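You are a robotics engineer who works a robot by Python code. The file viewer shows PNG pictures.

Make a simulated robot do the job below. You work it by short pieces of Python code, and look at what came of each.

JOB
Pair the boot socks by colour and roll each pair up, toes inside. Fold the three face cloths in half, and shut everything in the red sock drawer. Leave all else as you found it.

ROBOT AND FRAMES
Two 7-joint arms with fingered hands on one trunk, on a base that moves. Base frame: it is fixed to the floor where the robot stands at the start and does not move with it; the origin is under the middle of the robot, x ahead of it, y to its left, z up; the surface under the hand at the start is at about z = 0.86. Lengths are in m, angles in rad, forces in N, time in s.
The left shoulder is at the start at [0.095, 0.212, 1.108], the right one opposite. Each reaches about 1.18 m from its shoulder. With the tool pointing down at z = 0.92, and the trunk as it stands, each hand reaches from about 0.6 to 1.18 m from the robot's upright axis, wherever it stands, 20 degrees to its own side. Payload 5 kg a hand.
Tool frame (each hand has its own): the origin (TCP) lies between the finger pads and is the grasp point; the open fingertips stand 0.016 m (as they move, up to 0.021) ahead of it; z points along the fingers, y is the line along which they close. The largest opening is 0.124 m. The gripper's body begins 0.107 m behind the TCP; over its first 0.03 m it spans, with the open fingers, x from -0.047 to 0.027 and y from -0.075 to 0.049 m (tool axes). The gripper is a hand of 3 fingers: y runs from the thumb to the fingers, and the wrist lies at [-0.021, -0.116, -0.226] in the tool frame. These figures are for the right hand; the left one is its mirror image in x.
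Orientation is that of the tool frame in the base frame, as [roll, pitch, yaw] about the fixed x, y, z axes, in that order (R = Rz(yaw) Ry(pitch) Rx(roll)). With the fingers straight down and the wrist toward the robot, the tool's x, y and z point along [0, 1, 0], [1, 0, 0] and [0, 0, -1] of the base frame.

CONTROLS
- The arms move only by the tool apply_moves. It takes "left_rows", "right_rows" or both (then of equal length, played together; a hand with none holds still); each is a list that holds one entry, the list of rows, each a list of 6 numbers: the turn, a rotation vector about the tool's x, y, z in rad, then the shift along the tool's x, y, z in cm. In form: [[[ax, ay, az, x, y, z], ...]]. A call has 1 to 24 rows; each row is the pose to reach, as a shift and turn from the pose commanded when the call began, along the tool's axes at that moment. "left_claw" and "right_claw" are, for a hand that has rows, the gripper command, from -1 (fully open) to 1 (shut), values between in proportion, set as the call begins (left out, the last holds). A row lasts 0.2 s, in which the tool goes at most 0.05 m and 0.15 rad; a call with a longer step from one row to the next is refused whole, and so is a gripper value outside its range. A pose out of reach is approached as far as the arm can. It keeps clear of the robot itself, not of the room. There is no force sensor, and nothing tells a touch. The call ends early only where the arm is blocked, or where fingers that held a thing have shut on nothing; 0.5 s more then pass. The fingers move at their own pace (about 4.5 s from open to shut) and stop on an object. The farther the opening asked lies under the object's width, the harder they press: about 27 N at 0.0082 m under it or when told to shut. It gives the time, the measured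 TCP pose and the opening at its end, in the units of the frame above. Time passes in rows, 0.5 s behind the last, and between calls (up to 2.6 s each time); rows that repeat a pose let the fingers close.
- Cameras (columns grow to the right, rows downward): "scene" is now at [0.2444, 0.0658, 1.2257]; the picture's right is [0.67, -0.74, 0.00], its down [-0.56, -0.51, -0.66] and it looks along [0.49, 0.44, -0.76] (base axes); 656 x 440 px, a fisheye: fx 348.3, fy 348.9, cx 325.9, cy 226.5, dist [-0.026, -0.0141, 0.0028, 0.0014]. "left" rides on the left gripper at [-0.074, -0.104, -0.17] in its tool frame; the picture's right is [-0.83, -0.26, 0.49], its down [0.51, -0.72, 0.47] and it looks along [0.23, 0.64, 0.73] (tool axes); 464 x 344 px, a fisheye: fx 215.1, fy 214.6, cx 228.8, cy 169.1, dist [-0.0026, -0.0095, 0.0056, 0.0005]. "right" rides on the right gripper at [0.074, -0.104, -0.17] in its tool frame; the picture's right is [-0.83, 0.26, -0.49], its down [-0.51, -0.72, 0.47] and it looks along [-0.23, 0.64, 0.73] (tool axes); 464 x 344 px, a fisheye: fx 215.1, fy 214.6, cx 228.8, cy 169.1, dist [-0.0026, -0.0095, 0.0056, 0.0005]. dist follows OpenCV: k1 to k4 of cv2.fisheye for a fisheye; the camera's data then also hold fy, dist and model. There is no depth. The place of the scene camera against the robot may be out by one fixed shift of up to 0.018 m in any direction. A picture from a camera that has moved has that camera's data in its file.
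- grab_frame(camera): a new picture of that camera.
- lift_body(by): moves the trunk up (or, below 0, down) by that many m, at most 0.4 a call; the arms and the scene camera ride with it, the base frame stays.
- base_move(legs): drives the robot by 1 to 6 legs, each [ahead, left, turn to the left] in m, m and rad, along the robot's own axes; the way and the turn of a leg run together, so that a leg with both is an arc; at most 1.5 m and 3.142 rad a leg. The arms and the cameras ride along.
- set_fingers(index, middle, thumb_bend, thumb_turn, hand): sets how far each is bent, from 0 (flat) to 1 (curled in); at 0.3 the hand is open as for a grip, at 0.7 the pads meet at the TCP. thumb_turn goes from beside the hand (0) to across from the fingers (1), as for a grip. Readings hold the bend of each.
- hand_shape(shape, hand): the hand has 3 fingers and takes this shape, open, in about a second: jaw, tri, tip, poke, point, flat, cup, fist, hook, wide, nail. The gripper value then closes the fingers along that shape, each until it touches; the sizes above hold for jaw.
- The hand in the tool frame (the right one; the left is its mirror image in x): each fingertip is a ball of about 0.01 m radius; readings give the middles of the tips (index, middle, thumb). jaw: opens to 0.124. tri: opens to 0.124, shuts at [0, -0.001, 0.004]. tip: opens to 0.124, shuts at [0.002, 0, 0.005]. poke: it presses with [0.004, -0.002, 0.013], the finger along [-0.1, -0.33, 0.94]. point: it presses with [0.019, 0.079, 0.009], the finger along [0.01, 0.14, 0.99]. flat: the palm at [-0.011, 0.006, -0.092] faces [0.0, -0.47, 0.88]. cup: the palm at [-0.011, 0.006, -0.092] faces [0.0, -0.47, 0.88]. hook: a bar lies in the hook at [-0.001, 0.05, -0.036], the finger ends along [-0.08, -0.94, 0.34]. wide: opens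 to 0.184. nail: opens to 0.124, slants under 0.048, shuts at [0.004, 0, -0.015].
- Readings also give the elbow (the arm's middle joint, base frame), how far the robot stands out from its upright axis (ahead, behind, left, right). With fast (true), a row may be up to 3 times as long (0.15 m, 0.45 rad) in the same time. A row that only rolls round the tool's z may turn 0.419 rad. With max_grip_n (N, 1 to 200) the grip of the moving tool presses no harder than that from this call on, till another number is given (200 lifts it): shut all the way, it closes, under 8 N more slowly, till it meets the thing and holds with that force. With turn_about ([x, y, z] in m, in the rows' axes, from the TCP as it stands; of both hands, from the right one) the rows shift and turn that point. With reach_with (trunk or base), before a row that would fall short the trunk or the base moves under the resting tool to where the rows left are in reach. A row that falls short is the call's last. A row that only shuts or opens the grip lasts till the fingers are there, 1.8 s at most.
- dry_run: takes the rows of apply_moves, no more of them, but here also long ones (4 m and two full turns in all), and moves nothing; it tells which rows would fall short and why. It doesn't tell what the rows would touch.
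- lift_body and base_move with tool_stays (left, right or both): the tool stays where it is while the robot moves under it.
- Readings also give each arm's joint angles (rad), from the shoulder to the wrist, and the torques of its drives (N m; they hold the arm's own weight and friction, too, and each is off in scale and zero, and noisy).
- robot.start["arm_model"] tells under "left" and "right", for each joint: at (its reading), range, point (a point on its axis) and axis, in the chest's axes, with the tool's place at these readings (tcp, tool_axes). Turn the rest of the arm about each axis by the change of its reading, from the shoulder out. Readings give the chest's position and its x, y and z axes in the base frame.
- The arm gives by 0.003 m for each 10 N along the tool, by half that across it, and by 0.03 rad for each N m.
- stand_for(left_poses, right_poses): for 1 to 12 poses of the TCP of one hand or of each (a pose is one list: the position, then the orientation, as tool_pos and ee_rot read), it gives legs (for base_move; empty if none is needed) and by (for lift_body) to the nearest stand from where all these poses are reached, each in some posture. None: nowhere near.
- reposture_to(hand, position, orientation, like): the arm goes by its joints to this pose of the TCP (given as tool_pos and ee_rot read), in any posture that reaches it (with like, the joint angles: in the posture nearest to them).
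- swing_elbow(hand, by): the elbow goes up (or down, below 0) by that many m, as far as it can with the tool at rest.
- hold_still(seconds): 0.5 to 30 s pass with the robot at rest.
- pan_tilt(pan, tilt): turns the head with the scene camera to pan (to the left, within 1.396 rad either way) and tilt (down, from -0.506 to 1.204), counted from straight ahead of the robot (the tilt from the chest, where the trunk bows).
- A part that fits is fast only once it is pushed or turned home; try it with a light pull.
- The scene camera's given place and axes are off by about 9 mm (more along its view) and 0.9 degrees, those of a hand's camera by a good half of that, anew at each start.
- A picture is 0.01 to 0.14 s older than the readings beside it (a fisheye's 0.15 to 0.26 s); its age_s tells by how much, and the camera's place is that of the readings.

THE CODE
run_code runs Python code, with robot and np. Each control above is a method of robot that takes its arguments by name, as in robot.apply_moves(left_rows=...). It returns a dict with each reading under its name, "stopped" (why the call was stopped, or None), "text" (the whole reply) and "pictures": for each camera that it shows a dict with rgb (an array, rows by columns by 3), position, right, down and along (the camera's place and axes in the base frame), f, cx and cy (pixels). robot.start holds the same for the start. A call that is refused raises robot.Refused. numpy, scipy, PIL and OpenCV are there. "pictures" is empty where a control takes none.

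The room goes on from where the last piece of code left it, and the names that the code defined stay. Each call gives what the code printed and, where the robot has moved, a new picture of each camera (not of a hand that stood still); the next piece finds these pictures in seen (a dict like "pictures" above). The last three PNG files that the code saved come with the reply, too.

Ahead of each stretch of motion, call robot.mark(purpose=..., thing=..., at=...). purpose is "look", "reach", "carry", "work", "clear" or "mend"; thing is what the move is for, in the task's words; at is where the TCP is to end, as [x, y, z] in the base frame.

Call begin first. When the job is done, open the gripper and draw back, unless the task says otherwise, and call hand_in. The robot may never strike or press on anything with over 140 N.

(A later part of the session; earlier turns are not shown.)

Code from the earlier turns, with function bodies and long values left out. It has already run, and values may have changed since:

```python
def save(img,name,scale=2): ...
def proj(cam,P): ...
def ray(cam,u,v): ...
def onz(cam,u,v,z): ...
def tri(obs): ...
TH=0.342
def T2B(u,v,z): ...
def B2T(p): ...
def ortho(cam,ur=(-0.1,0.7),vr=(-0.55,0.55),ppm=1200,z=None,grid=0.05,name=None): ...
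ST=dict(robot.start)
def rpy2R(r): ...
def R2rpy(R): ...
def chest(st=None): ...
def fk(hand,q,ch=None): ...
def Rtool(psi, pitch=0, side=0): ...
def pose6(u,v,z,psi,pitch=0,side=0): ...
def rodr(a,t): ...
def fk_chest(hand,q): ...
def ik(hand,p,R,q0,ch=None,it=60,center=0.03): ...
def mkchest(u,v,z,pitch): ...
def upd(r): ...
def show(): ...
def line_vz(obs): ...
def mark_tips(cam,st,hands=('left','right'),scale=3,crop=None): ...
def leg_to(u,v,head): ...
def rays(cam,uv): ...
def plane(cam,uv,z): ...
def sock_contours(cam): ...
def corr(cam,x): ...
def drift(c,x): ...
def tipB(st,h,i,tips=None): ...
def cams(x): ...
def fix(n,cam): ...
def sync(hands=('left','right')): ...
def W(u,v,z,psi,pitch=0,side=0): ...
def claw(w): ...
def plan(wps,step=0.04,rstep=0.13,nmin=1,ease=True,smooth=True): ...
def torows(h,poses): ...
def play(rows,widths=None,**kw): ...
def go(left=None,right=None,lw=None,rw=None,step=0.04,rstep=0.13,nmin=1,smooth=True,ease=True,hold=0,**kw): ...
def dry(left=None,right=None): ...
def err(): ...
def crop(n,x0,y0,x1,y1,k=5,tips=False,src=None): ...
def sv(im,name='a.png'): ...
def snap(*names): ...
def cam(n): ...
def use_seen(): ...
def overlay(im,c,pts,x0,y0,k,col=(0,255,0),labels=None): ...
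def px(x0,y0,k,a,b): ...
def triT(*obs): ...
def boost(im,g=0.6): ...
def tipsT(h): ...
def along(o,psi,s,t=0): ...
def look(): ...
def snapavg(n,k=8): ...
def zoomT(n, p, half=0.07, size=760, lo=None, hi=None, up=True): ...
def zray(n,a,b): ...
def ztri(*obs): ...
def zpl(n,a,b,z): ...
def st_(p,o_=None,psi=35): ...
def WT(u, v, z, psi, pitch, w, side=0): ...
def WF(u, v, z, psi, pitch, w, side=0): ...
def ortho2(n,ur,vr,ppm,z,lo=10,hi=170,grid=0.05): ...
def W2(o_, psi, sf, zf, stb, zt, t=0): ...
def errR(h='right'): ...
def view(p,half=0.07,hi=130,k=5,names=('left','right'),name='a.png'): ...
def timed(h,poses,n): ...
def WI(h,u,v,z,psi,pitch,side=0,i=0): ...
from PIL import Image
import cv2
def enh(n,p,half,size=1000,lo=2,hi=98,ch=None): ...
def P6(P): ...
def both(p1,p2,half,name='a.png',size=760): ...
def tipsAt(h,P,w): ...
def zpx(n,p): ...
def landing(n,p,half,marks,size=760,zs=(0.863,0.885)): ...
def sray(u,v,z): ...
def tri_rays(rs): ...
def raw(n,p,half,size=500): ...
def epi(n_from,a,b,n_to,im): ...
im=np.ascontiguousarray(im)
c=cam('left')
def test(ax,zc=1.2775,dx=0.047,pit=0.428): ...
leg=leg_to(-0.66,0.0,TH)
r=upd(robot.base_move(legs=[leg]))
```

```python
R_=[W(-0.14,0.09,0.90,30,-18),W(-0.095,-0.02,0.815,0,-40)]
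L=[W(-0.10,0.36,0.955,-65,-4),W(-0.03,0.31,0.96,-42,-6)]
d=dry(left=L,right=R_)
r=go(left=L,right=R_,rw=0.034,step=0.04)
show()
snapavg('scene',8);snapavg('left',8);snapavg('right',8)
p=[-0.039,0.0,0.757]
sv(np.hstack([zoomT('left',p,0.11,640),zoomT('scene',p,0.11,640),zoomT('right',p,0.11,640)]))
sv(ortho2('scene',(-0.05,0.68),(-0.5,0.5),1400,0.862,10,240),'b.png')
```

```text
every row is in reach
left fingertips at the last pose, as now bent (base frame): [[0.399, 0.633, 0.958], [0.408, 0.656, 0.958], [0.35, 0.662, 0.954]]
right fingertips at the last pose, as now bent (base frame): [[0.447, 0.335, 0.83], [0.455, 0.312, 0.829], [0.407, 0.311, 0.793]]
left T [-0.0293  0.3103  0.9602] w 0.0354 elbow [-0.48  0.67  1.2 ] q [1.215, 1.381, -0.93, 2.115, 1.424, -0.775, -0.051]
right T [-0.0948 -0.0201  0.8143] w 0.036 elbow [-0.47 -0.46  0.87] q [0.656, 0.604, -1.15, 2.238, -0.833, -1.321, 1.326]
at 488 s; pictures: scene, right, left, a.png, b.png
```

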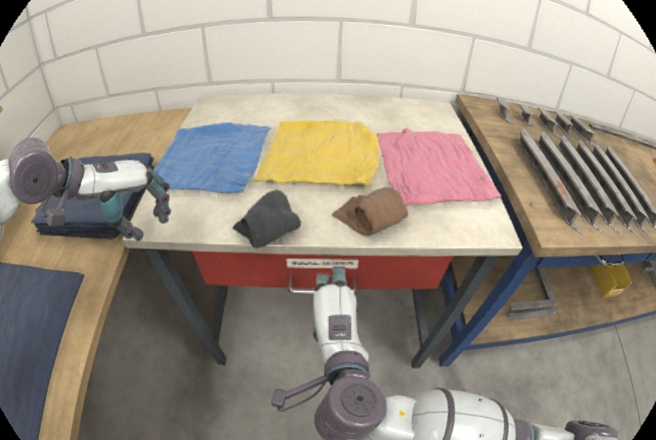

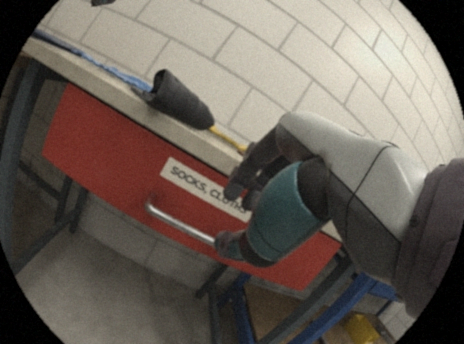

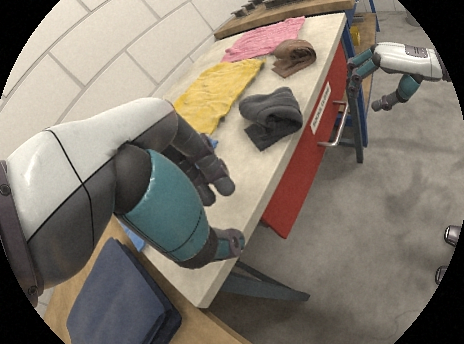

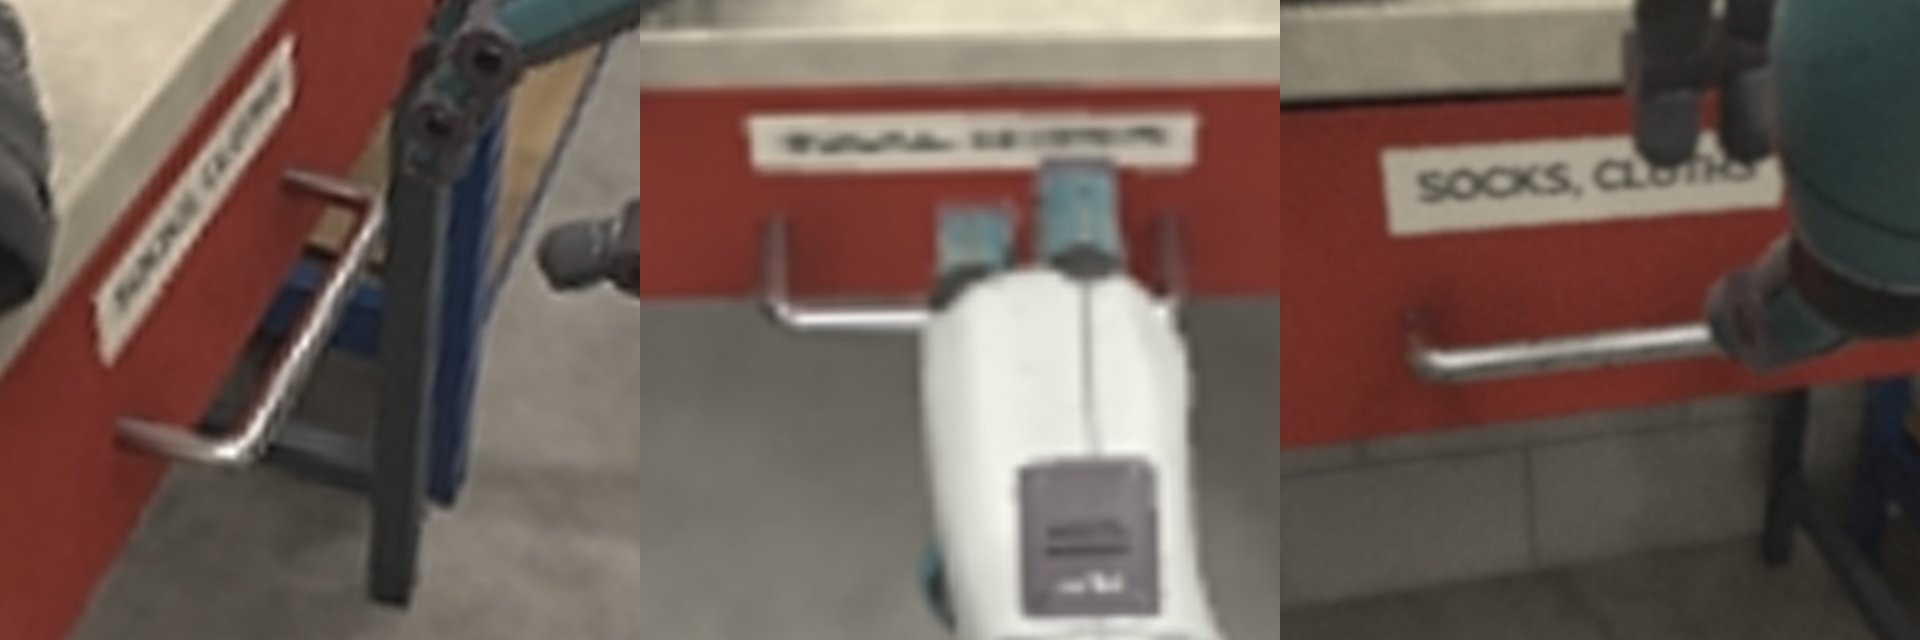

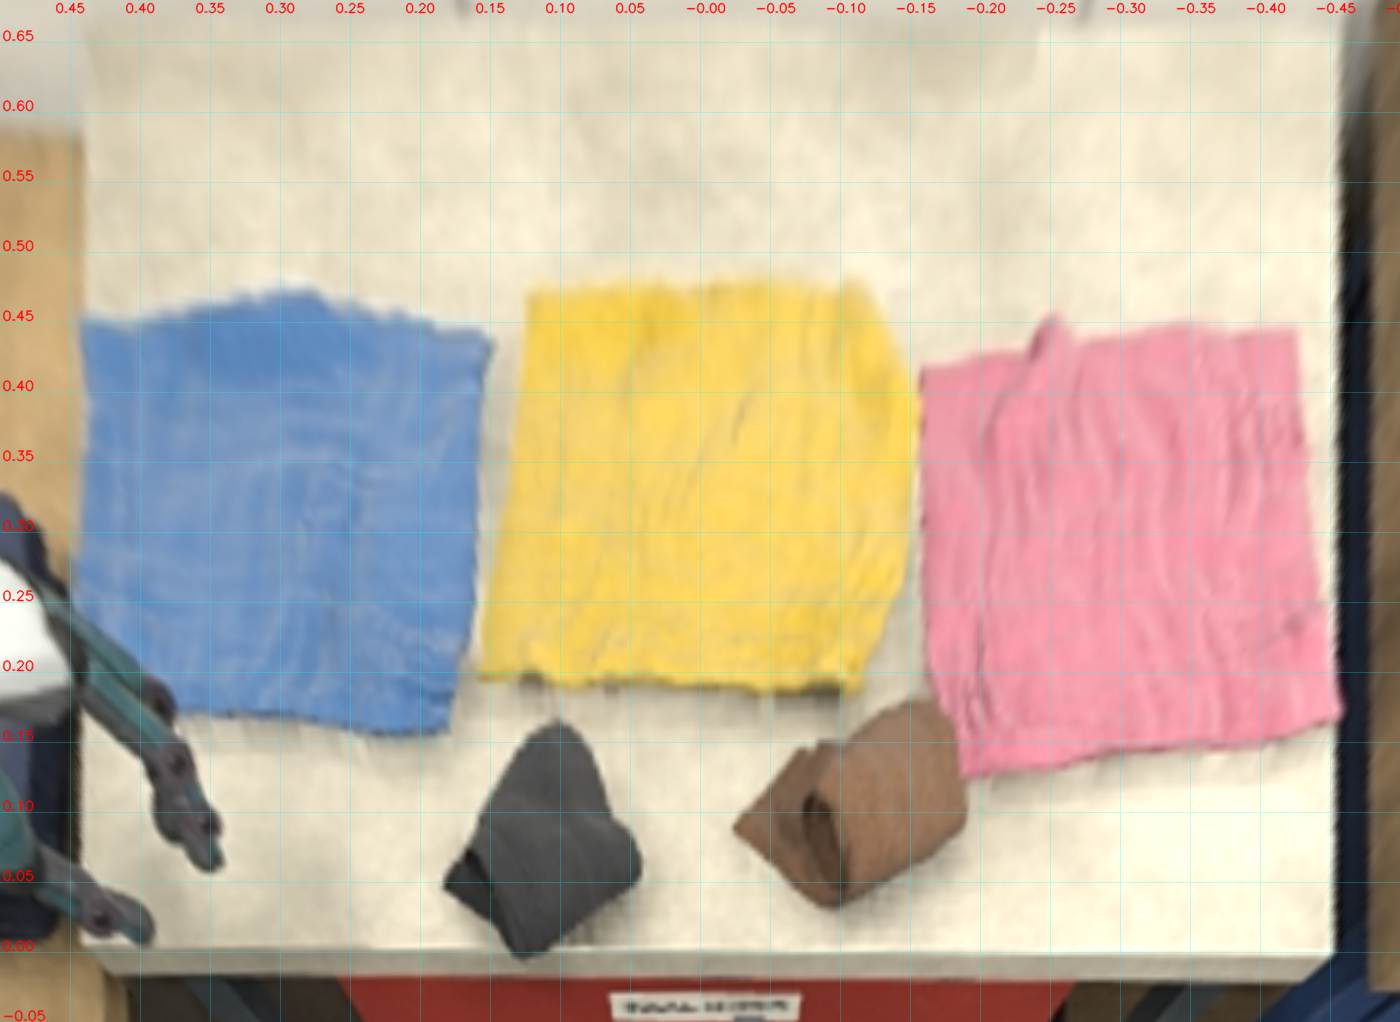

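```python
print('L base',ztri(('left',122,435),('scene',135,217),('right',135,325)))
print('L corner',ztri(('left',243,455),('scene',140,316),('right',143,364)))
print('L corner lr',ztri(('left',243,455),('right',143,364)))
print('R base',ztri(('left',285,182),('scene',530,214)))
print('R corner',ztri(('left',380,202),('scene',532,314)))
# bar line from left-camera plane and right-camera plane
def plane_of(n,a,b):
    o,d1=zray(n,*a);o,d2=zray(n,*b);nn=np.cross(d1,d2);return o,nn/np.linalg.norm(nn)
def line2(P1,P2,vs=(0.05,0,-0.03)):
    for v in vs:
        ev=T2B(0,1,0)-T2B(0,0,0)
        A=np.array([P1[1],P2[1],ev]);b=np.array([P1[1]@P1[0],P2[1]@P2[0],ev@T2B(0,v,0)])
        print(B2T(np.linalg.solve(A,b)).round(4))
line2(plane_of('left',(258,432),(372,220)),plane_of('right',(180,362),(420,338)))
```

```text
L base (array([0.009, 0.063, 0.743]), [0.003, 0.0048, 0.0038])
L corner (array([-0.034,  0.061,  0.748]), [0.0024, 0.0032, 0.003])
L corner lr (array([-0.035,  0.059,  0.747]), [0.002, 0.002])
R base (array([ 0.006, -0.075,  0.749]), [0.0027, 0.0027])
R corner (array([-0.035, -0.074,  0.751]), [0.0009, 0.0009])
[-0.0336  0.05    0.7434]
[-0.0335  0.      0.7431]
[-0.0334 -0.03    0.743 ]
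at 488 s; pictures: none, as the robot has not moved
```

```python
Hg=W(-0.031,-0.012,0.7425,0,-40)
R_=[W(-0.061,-0.014,0.778,0,-40),Hg]
d=dry(right=R_+[W(-0.1,-0.012,0.7425,0,-36),W(-0.2,-0.012,0.7425,0,-30),W(-0.28,-0.012,0.7425,0,-26),W(-0.32,-0.012,0.7425,0,-25),W(-0.36,-0.012,0.7425,0,-25)])
r=go(right=R_,rw=0.025,step=0.014)
show(); print(tipsT('right'))
snapavg('left',6);snapavg('right',6)
p=[-0.03,-0.01,0.748]
sv(np.hstack([zoomT('left',p,0.06,760,0,200),zoomT('right',p,0.06,760,0,170)]))
```

```text
every row is in reach
right fingertips at the last pose, as now bent (base frame): [[0.196, 0.254, 0.749], [0.205, 0.231, 0.749], [0.152, 0.229, 0.728]]
left T [-0.0293  0.3105  0.9597] w 0.0354 elbow [-0.48  0.67  1.2 ] q [1.215, 1.381, -0.932, 2.115, 1.422, -0.773, -0.052]
right T [-0.0299 -0.0119  0.7421] w 0.0235 elbow [-0.45 -0.43  0.86] q [0.703, 0.548, -1.14, 1.993, -0.84, -1.183, 1.447]
[array([-0.0098, -0.0026,  0.7521]), array([-0.0101, -0.0273,  0.7527]), array([-0.0449, -0.0116,  0.7247])]
at 490 s; pictures: scene, right, a.png
```

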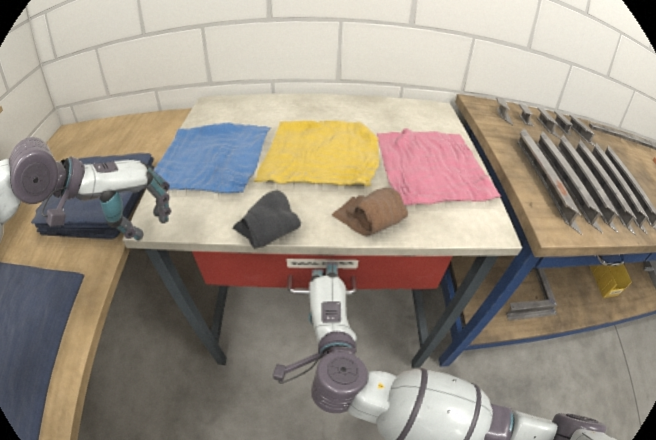

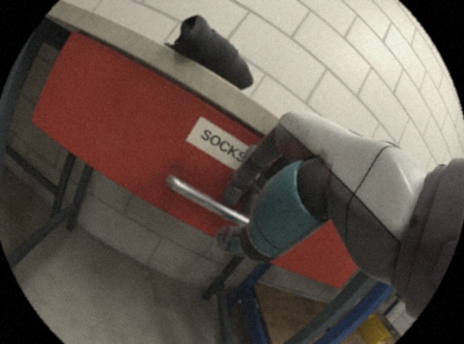

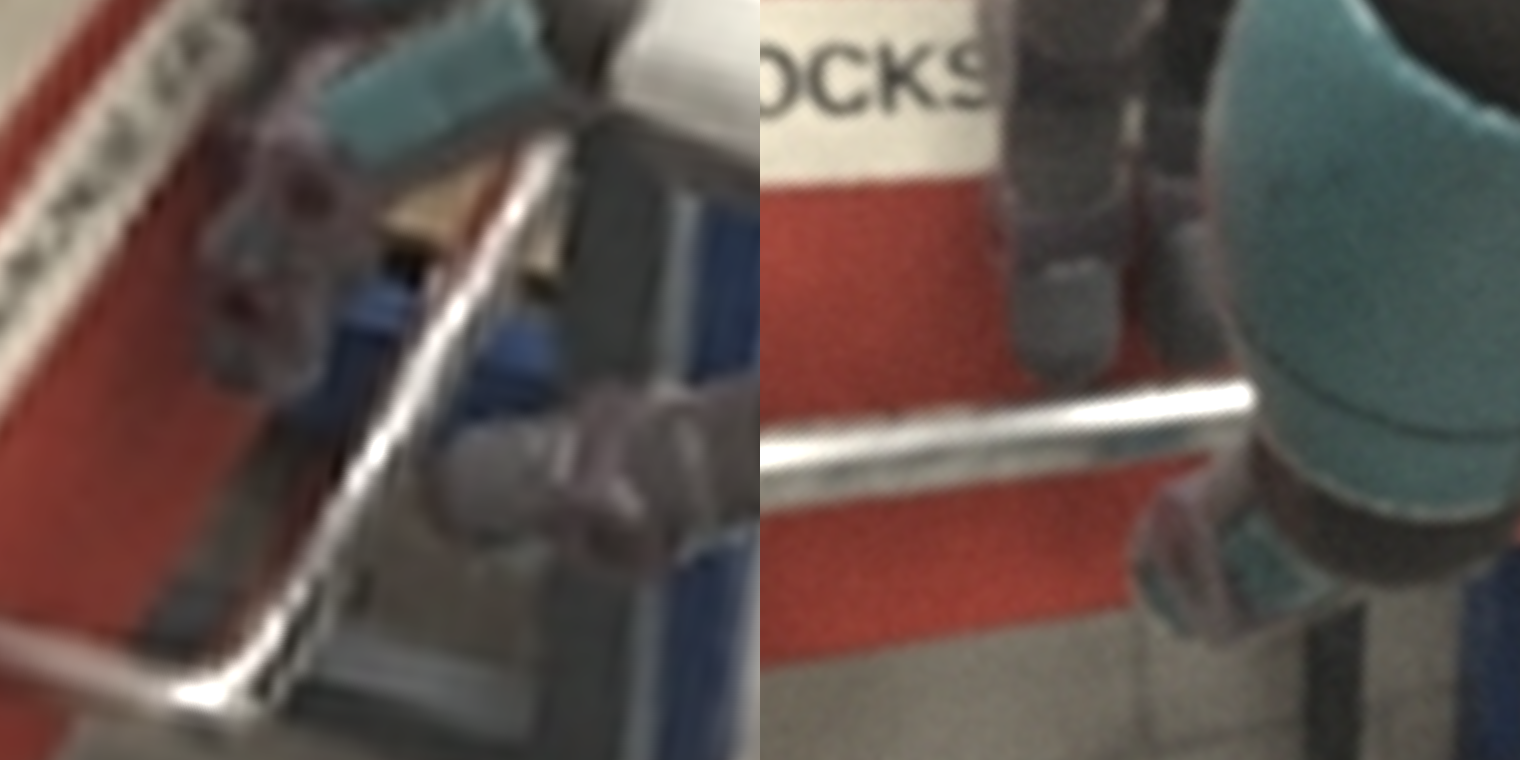

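```python
robot.mark(purpose='work',thing='red sock drawer',at=list(T2B(-0.30,-0.012,0.741)))
Hg=W(-0.031,-0.012,0.7405,0,-40)
r=play({'right':timed('right',[Hg,Hg],[1,5])},{'right':0})
show(); print(tipsT('right'),ST['right_joint torques'])
r=go(right=[W(-0.11,-0.012,0.7405,0,-38)],step=0.012)
show(); print(tipsT('right'),ST['right_joint torques'])
snapavg('scene',4);snapavg('left',4);snapavg('right',4)
p=[-0.10,-0.01,0.75]
sv(np.hstack([zoomT('left',p,0.12,760,0,200),zoomT('right',p,0.08,760,0,170)]))
```

```text
left T [-0.0282  0.31    0.9596] w 0.0354 elbow [-0.48  0.67  1.2 ] q [1.215, 1.381, -0.932, 2.115, 1.424, -0.775, -0.052]
right T [-0.028  -0.0139  0.7371] w 0.002 elbow [-0.45 -0.43  0.86] q [0.7, 0.546, -1.138, 1.983, -0.843, -1.182, 1.456]
[array([-1.82e-02,  6.00e-04,  7.39e-01]), array([-0.0174, -0.0286,  0.7395]), array([-0.033 , -0.0124,  0.7305])] [16.57, 0.82, 4.65, 5.83, -2.03, 0.88, -0.15]
left T [-0.028   0.3106  0.9586] w 0.0354 elbow [-0.48  0.67  1.2 ] q [1.215, 1.381, -0.932, 2.115, 1.422, -0.773, -0.052]
right T [-0.102  -0.0118  0.7368] w 0.001 elbow [-0.49 -0.45  0.86] q [0.611, 0.578, -1.182, 2.094, -0.902, -1.262, 1.44]
[array([-0.0899, -0.0021,  0.739 ]), array([-0.0916, -0.0276,  0.7387]), array([-0.1061, -0.012 ,  0.7313])] [8.95, 4.03, 0.57, 8.9, -1.64, -0.54, -0.22]
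at 494 s; pictures: scene, right, a.png
```

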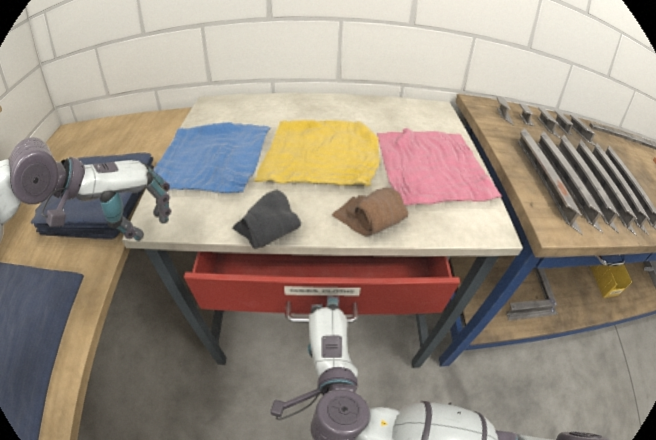

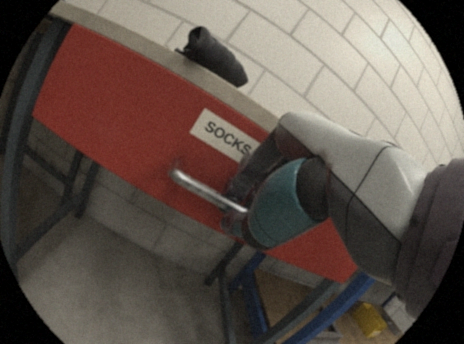

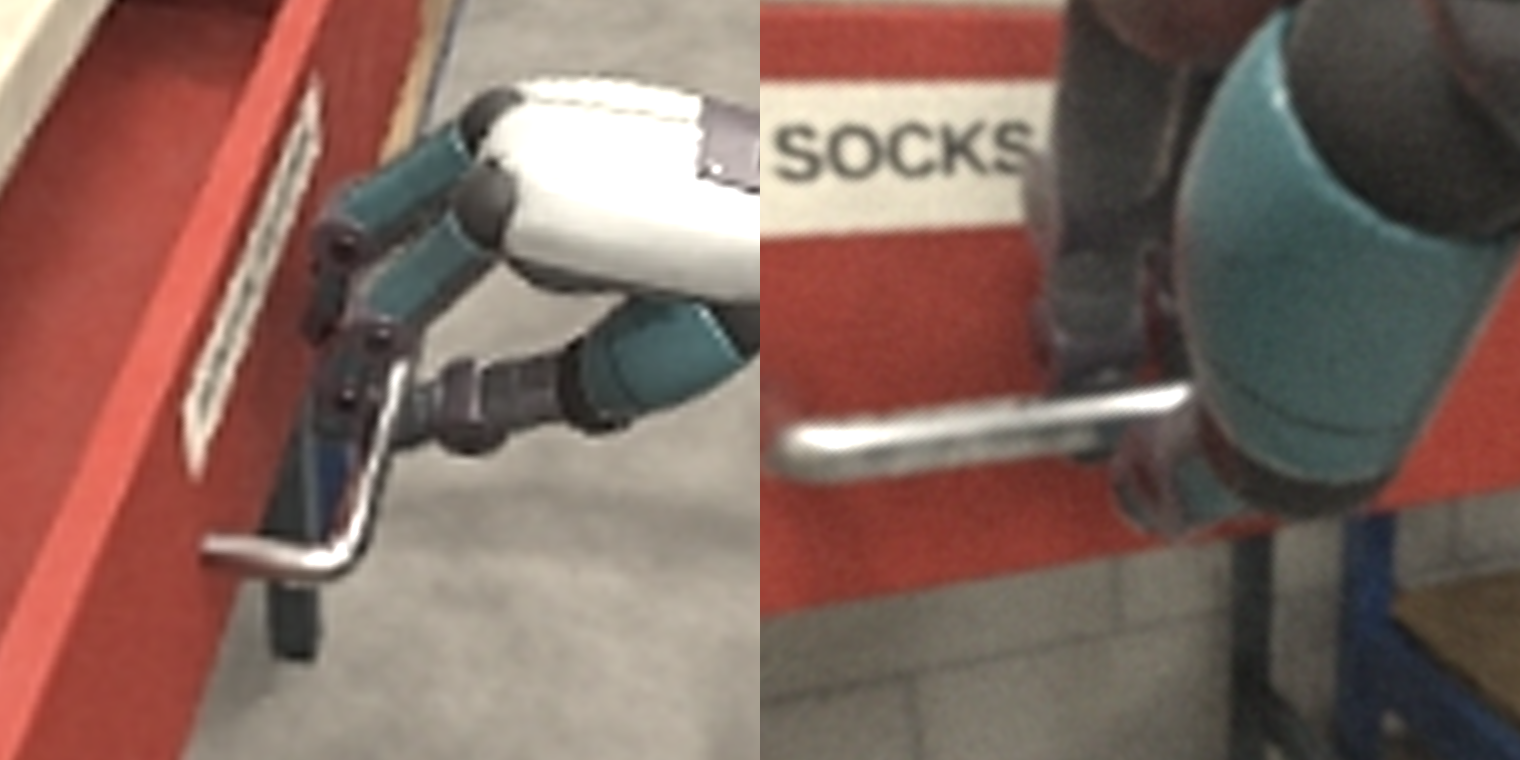

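```python
def pull(u,pitch,n):
    r=play({'right':timed('right',[W(u,-0.012,0.7395,0,pitch)],[n])})
    p=B2T(ST['right_tool_pos']); print(u,p.round(4),'lag',round(p[0]-u,4),ST['right_grip_width']); return p[0]-u
lag=pull(-0.24,-33,8)
snapavg('scene',4);snapavg('left',4)
sv(np.hstack([zoomT('left',[-0.05,0.05,0.75],0.3,760,0,230),zoomT('scene',[-0.05,0,0.75],0.33,760,0,230)]))
```

```text
-0.24 [-0.2322 -0.011   0.736 ] lag 0.0078 0.0007
at 496 s; pictures: scene, right, a.png
```

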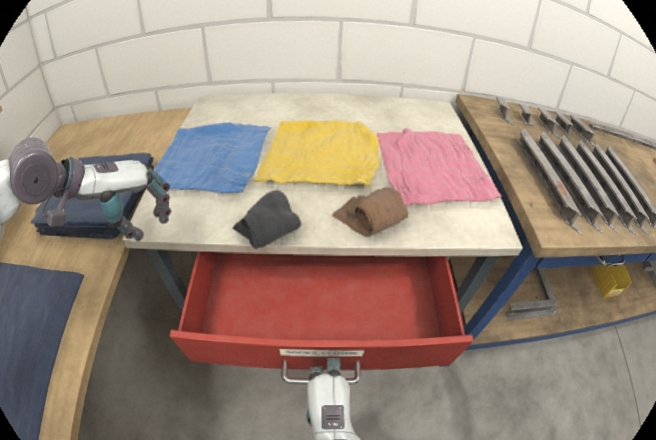

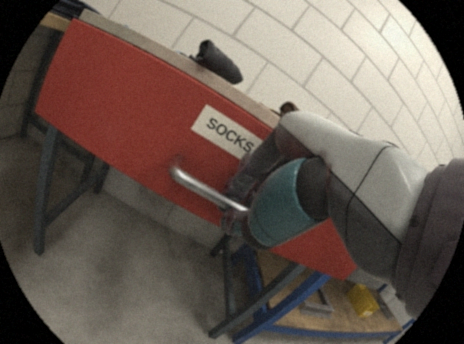

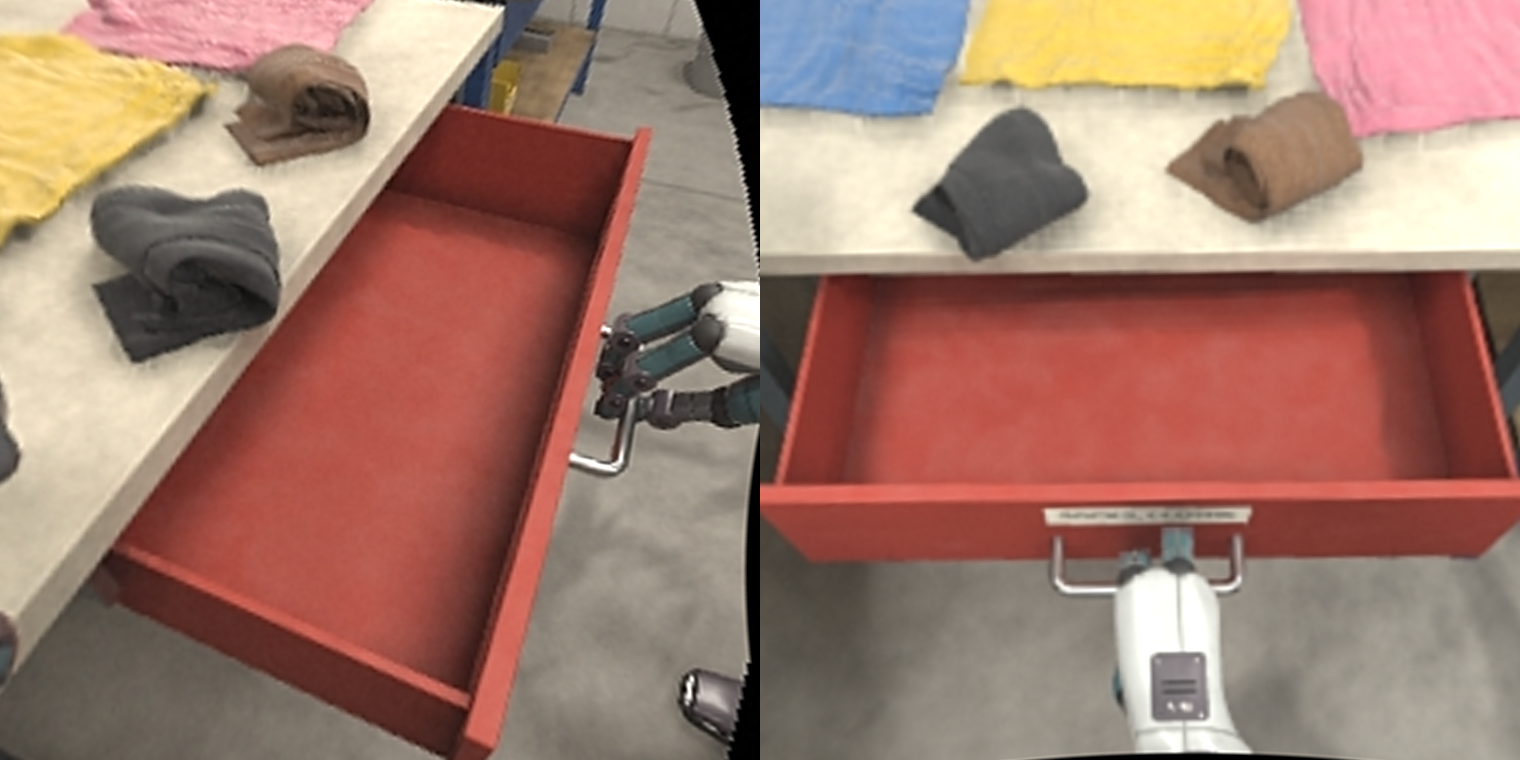

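```python
def lineU(P1,P2,us=(-0.15,-0.05,0.0)):
    eu=T2B(1,0,0)-T2B(0,0,0)
    for u in us:
        A=np.array([P1[1],P2[1],eu]);b=np.array([P1[1]@P1[0],P2[1]@P2[0],eu@T2B(u,0,0)])
        print(B2T(np.linalg.solve(A,b)).round(4))
print('right floor junction'); lineU(plane_of('left',(392,191),(598,240)),plane_of('scene',(652,295),(688,478)))
print('right wall top'); lineU(plane_of('left',(455,108),(630,142)),plane_of('scene',(708,275),(752,478)))
print('left wall top'); lineU(plane_of('left',(120,545),(465,703)),plane_of('scene',(64,280),(20,480)))
snapavg('scene',24)
im=np.array(zoomT('scene',[0.08,0,0.72],0.3,1400,30,200))[480:900]
sv(im)
for y in (560,600,640,680): print(y,zpl('scene',700,y,0.715))
```

```text
right floor junction
[-0.15   -0.2684  0.7013]
[-0.05   -0.2695  0.702 ]
[-0.     -0.2701  0.7023]
right wall top
[-0.15   -0.2714  0.8149]
[-0.05   -0.2751  0.8141]
[-0.     -0.2769  0.8136]
left wall top
[-0.15    0.2629  0.8193]
[-0.05    0.2611  0.8219]
[-0.      0.2602  0.8231]
560 [ 0.164 -0.001  0.715]
600 [ 0.14  -0.001  0.715]
640 [ 0.117 -0.     0.715]
680 [ 0.095 -0.     0.715]
at 496 s; pictures: a.png
```

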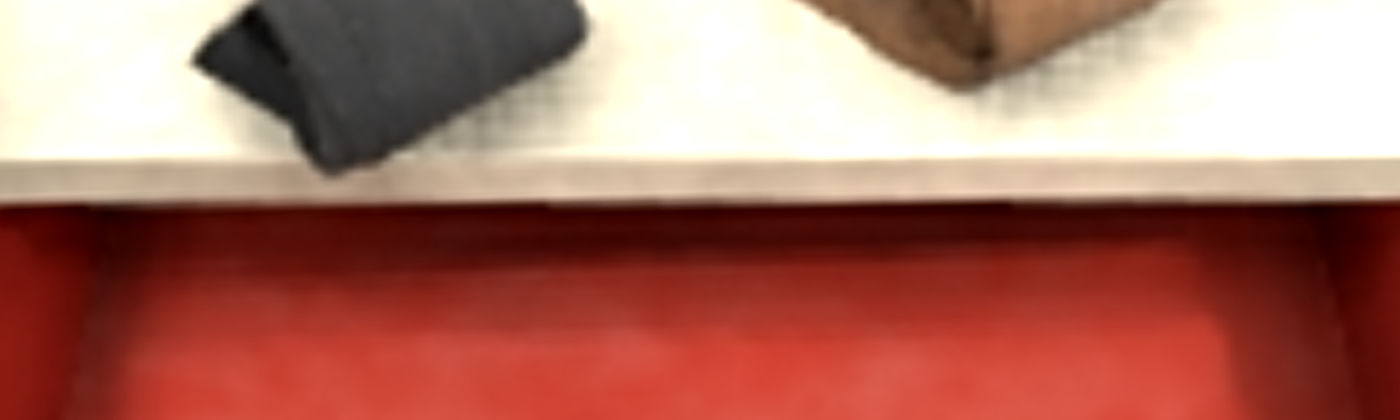

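```python
try:
    for u,pt in [(-0.263,-31),(-0.286,-29),(-0.309,-27),(-0.332,-26)]:
        lag=pull(u,pt,2)
        if lag>0.0105: break
except RuntimeError as e: print(e)
show()
snapavg('scene',4);snapavg('left',4)
sv(np.hstack([zoomT('left',[-0.1,0.05,0.75],0.3,760,0,230),zoomT('scene',[-0.1,0,0.75],0.33,760,0,230)]))
```

```text
-0.263 [-0.2563 -0.0112  0.7358] lag 0.0067 0.0007
-0.286 [-0.2786 -0.0108  0.7358] lag 0.0074 0.0007
-0.309 [-0.3016 -0.011   0.7357] lag 0.0074 0.0007
-0.332 [-0.3251 -0.0108  0.7357] lag 0.0069 0.0007
left T [-0.0281  0.3109  0.9584] w 0.0354 elbow [-0.48  0.68  1.2 ] q [1.213, 1.381, -0.932, 2.115, 1.422, -0.773, -0.052]
right T [-0.3251 -0.0108  0.7357] w 0.0007 elbow [-0.61 -0.47  0.86] q [0.333, 0.63, -1.34, 2.344, -1.037, -1.477, 1.365]
at 499 s; pictures: scene, right, a.png
```

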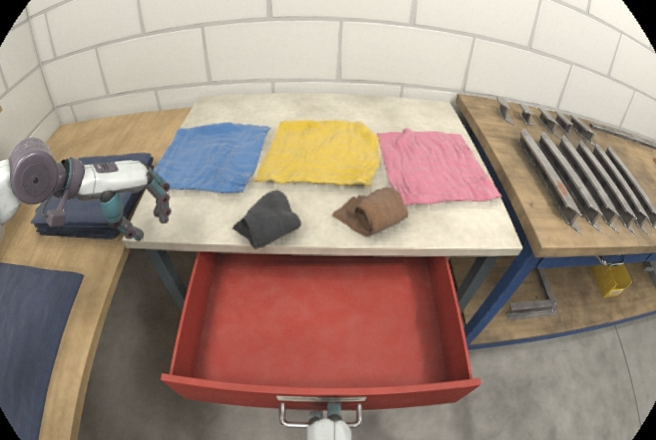

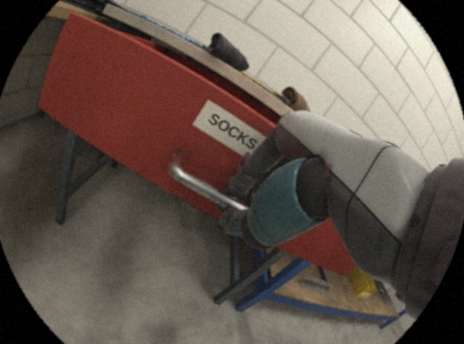

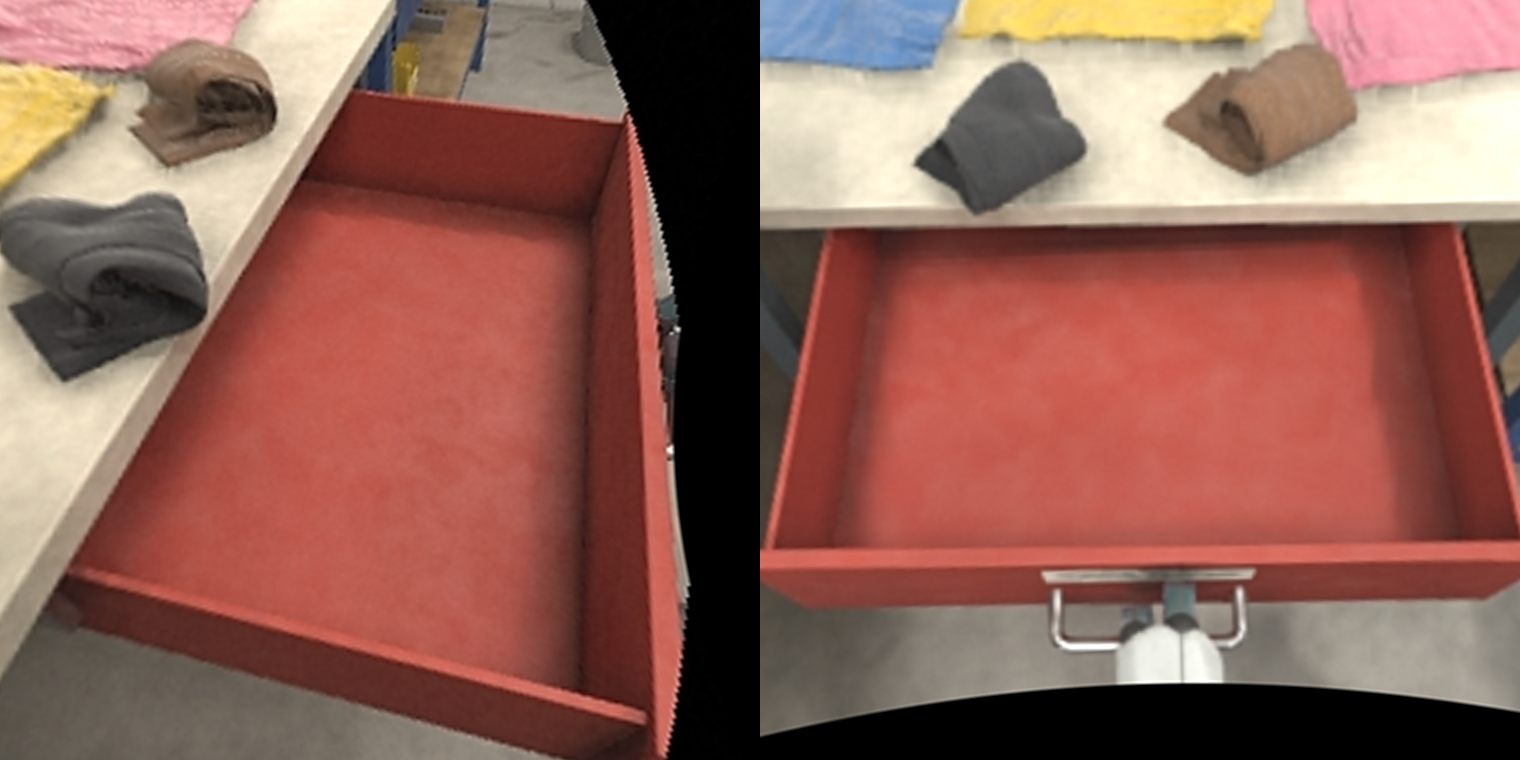

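```python
try:
    for u,pt in [(-0.347,-25),(-0.36,-25)]:
        lag=pull(u,pt,2)
        if lag>0.0105: break
except RuntimeError as e: print(e)
pH=B2T(ST['right_tool_pos']); print(pH)
snapavg('scene',12);snapavg('left',8)
sv(ortho2('scene',(0.1,0.52),(0.1,0.5),2400,0.863,10,240),'a.png')
sv(ortho2('left',(0.1,0.52),(0.1,0.5),2400,0.863,10,240),'b.png')
```

```text
-0.347 [-0.3393 -0.0107  0.7353] lag 0.0077 0.0007
-0.36 [-0.3525 -0.0109  0.7355] lag 0.0075 0.0007
[-0.35247627 -0.01092188  0.7355    ]
at 501 s; pictures: scene, right, a.png, b.png
```

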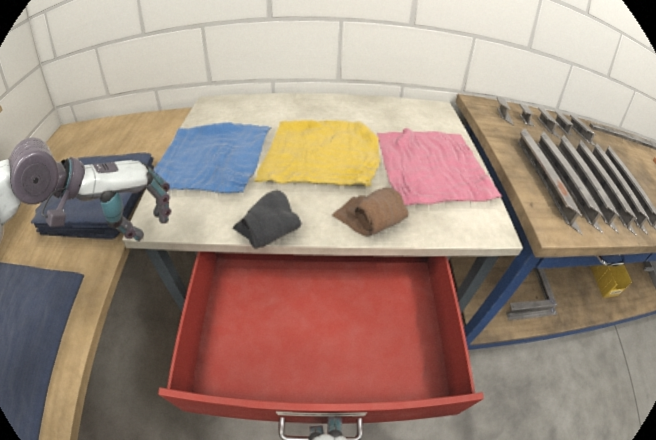

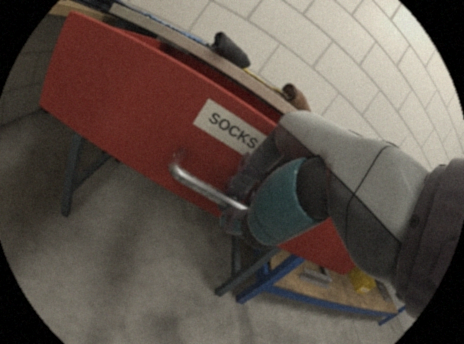

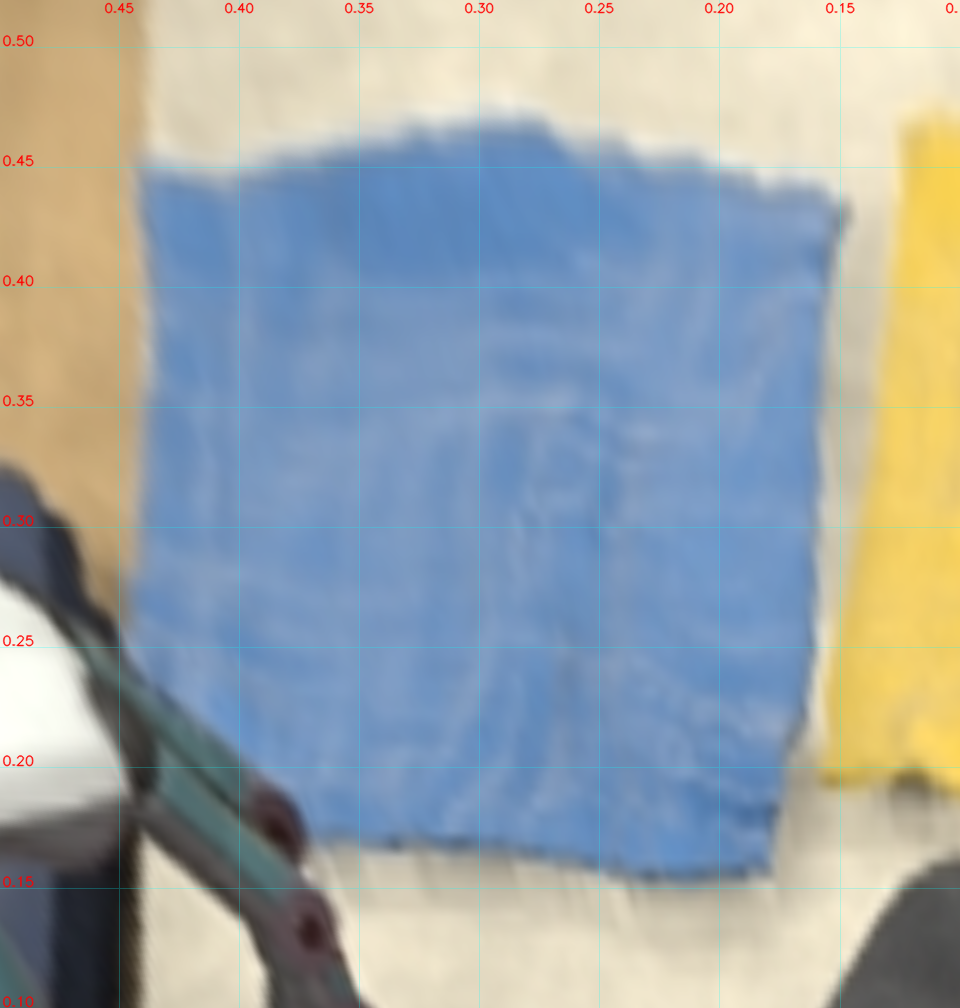

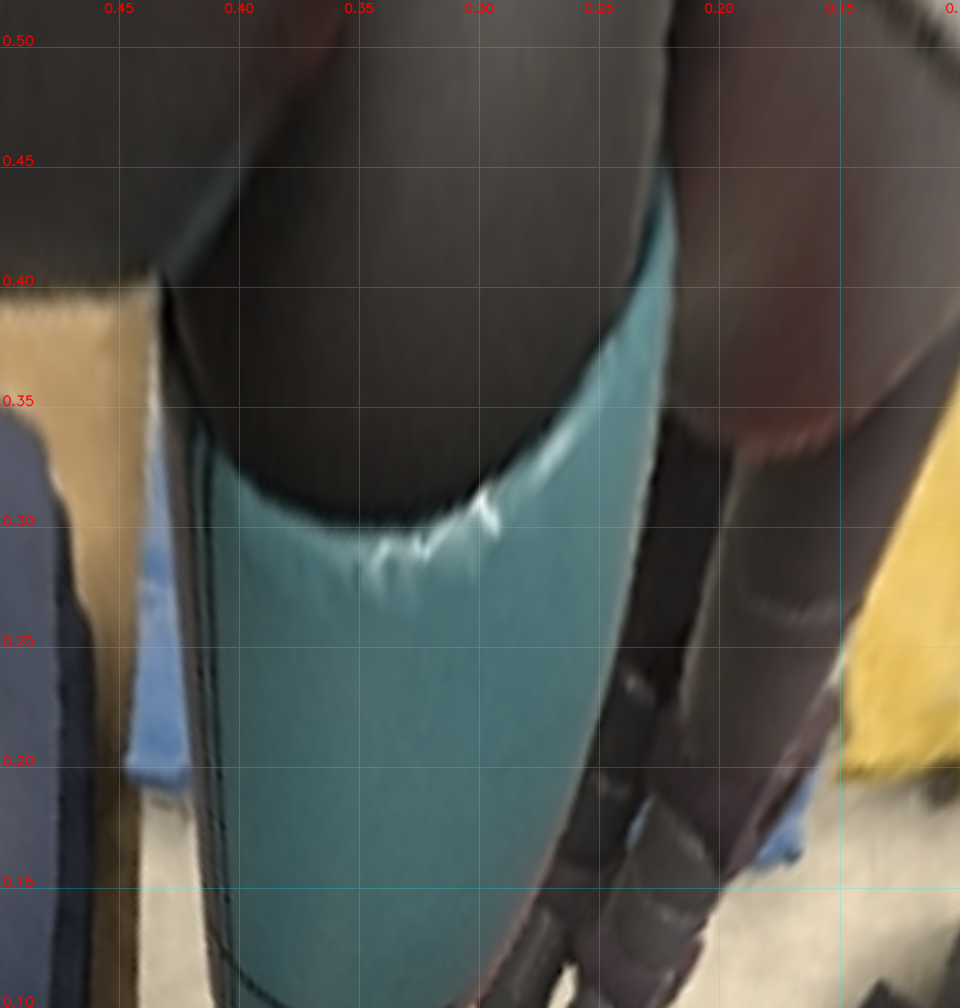

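```python
robot.mark(purpose='clear',thing='red sock drawer',at=list(T2B(-0.37,-0.02,0.80)))
A=W(-0.356,-0.011,0.7375,0,-25); B=W(-0.372,-0.012,0.775,0,-24)
R_=[W(-0.365,-0.03,0.86,8,-14),W(-0.22,0.0,0.95,12,-6),W(0.08,0.12,0.975,8,-3),W(0.292,0.19,0.925,5,-2)]
L=[W(-0.02,0.32,0.962,-40,-6),W(0.04,0.35,0.965,-32,-5),W(0.17,0.39,0.96,-20,-3),W(0.307,0.408,0.925,-12,-2)]
d=dry(left=[L[0],L[0]]+L,right=[A,B]+R_)
```

```text
right hand would fall short: row 3, 4, 5 (row 3: joint 4 at its end (1 is at the shoulder); short by 0.07 m and 0.175 rad; another posture of the arm reaches the last pose; with reach_with the robot looks for a place from which the rows are in reach)
left fingertips at the last pose, as now bent (base frame): [[0.689, 0.852, 0.921], [0.686, 0.876, 0.921], [0.633, 0.853, 0.921]]
right fingertips at the last pose, as now bent (base frame): [[0.726, 0.66, 0.919], [0.736, 0.637, 0.921], [0.716, 0.646, 0.923]]
at 501 s; pictures: scene
```

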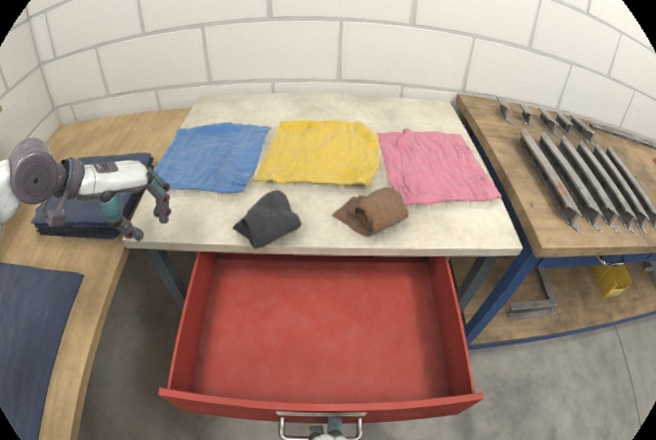

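```python
A=W(-0.356,-0.011,0.7375,0,-25); B=W(-0.374,-0.008,0.772,0,-29)
R_=[W(-0.366,0.045,0.84,0,-38),W(-0.29,0.08,0.87,0,-38),W(-0.15,0.11,0.93,4,-24),W(0.08,0.15,0.965,6,-8),W(0.292,0.19,0.925,5,-2)]
L=[W(-0.025,0.315,0.961,-41,-6),W(-0.01,0.33,0.962,-38,-6),W(0.04,0.36,0.965,-30,-5),W(0.17,0.395,0.96,-20,-3),W(0.307,0.408,0.925,-12,-2)]
d=dry(left=[L[0],L[0]]+L,right=[A,B]+R_)
```

```text
every row is in reach
left fingertips at the last pose, as now bent (base frame): [[0.689, 0.852, 0.921], [0.686, 0.876, 0.921], [0.633, 0.853, 0.921]]
right fingertips at the last pose, as now bent (base frame): [[0.726, 0.66, 0.919], [0.736, 0.637, 0.921], [0.716, 0.646, 0.923]]
at 501 s; pictures: scene
```

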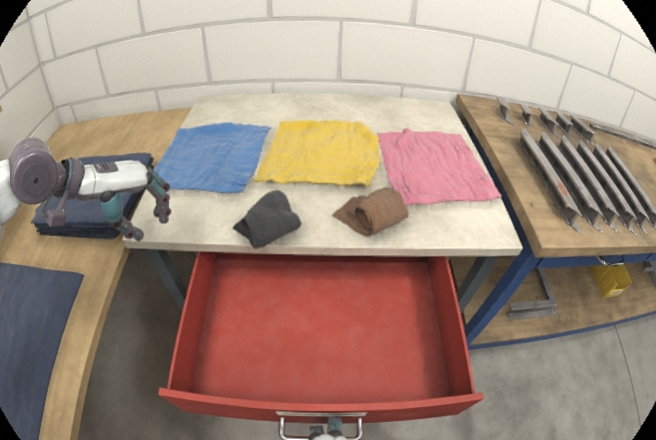

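```python
robot.mark(purpose='clear',thing='red sock drawer',at=list(T2B(-0.374,-0.008,0.772)))
r=play({'right':timed('right',[A,A,B],[1,3,3])},{'right':0.02})
print(tipsT('right'))
robot.mark(purpose='reach',thing='blue face cloth',at=list(T2B(0.292,0.19,0.873)))
r=go(left=L,right=R_,lw=0.042,step=0.042)
show()
snapavg('scene',6);snapavg('left',8);snapavg('right',8)
sv(np.hstack([ortho2('left',(0.12,0.5),(0.12,0.48),2200,0.863,10,240),ortho2('right',(0.12,0.5),(0.12,0.48),2200,0.863,10,240)]),'a.png')
```

```text
[array([-0.3537,  0.0008,  0.7774]), array([-0.354 , -0.0246,  0.7776]), array([-0.3897, -0.0089,  0.7604])]
left T [0.3071 0.4083 0.9252] w 0.0405 elbow [-0.25  0.52  1.12] q [1.532, 0.777, -0.965, 1.124, 1.148, -0.974, 0.019]
right T [0.2923 0.1901 0.9255] w 0.0207 elbow [-0.14 -0.15  1.09] q [1.581, -0.059, -1.037, 0.977, 0.424, -1.257, 0.805]
at 507 s; pictures: scene, right, left, a.png
```

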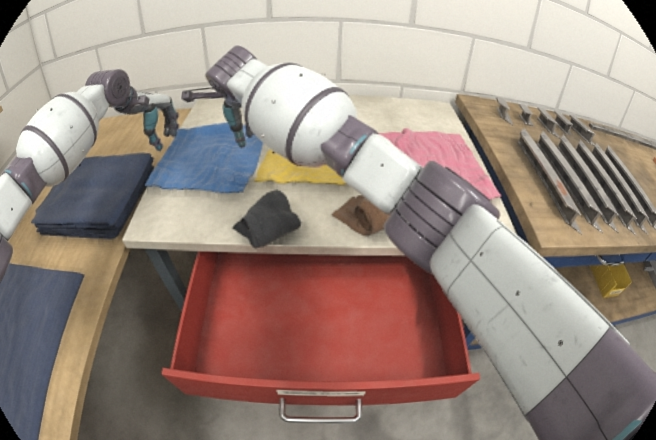

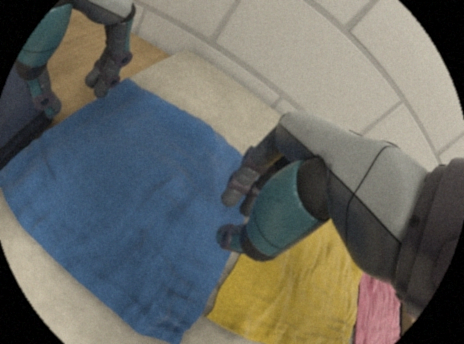

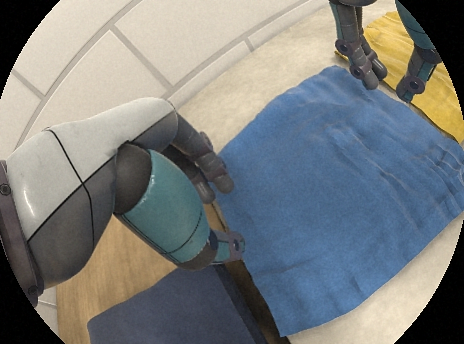

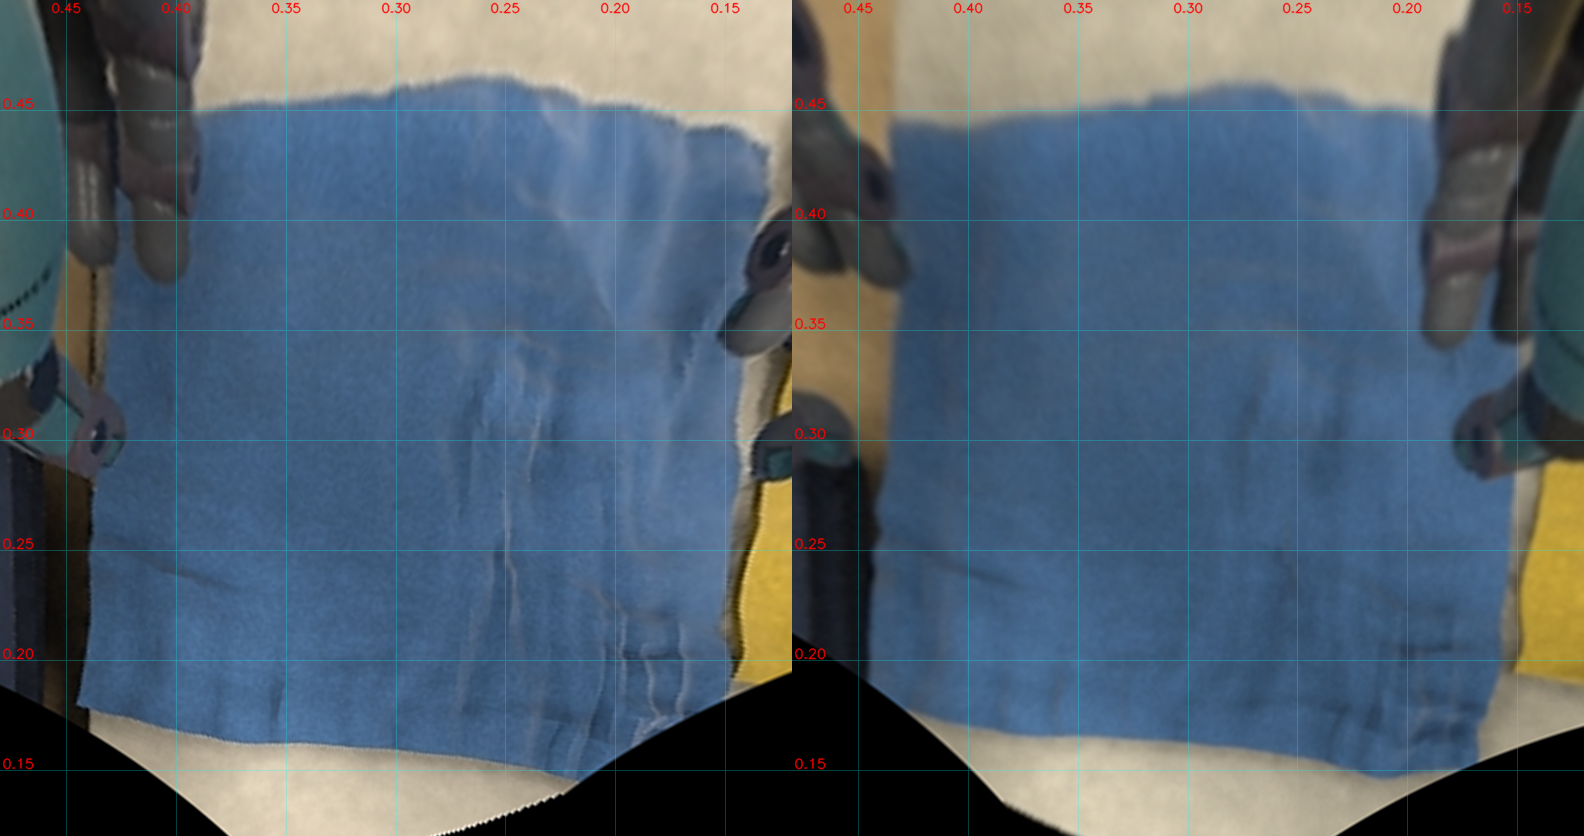

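```python
snapavg('scene',12)
sv(ortho2('scene',(-0.4,0.05),(-0.35,0.35),2000,0.825,10,240),'a.png')
```

```text
at 507 s; pictures: a.png
```

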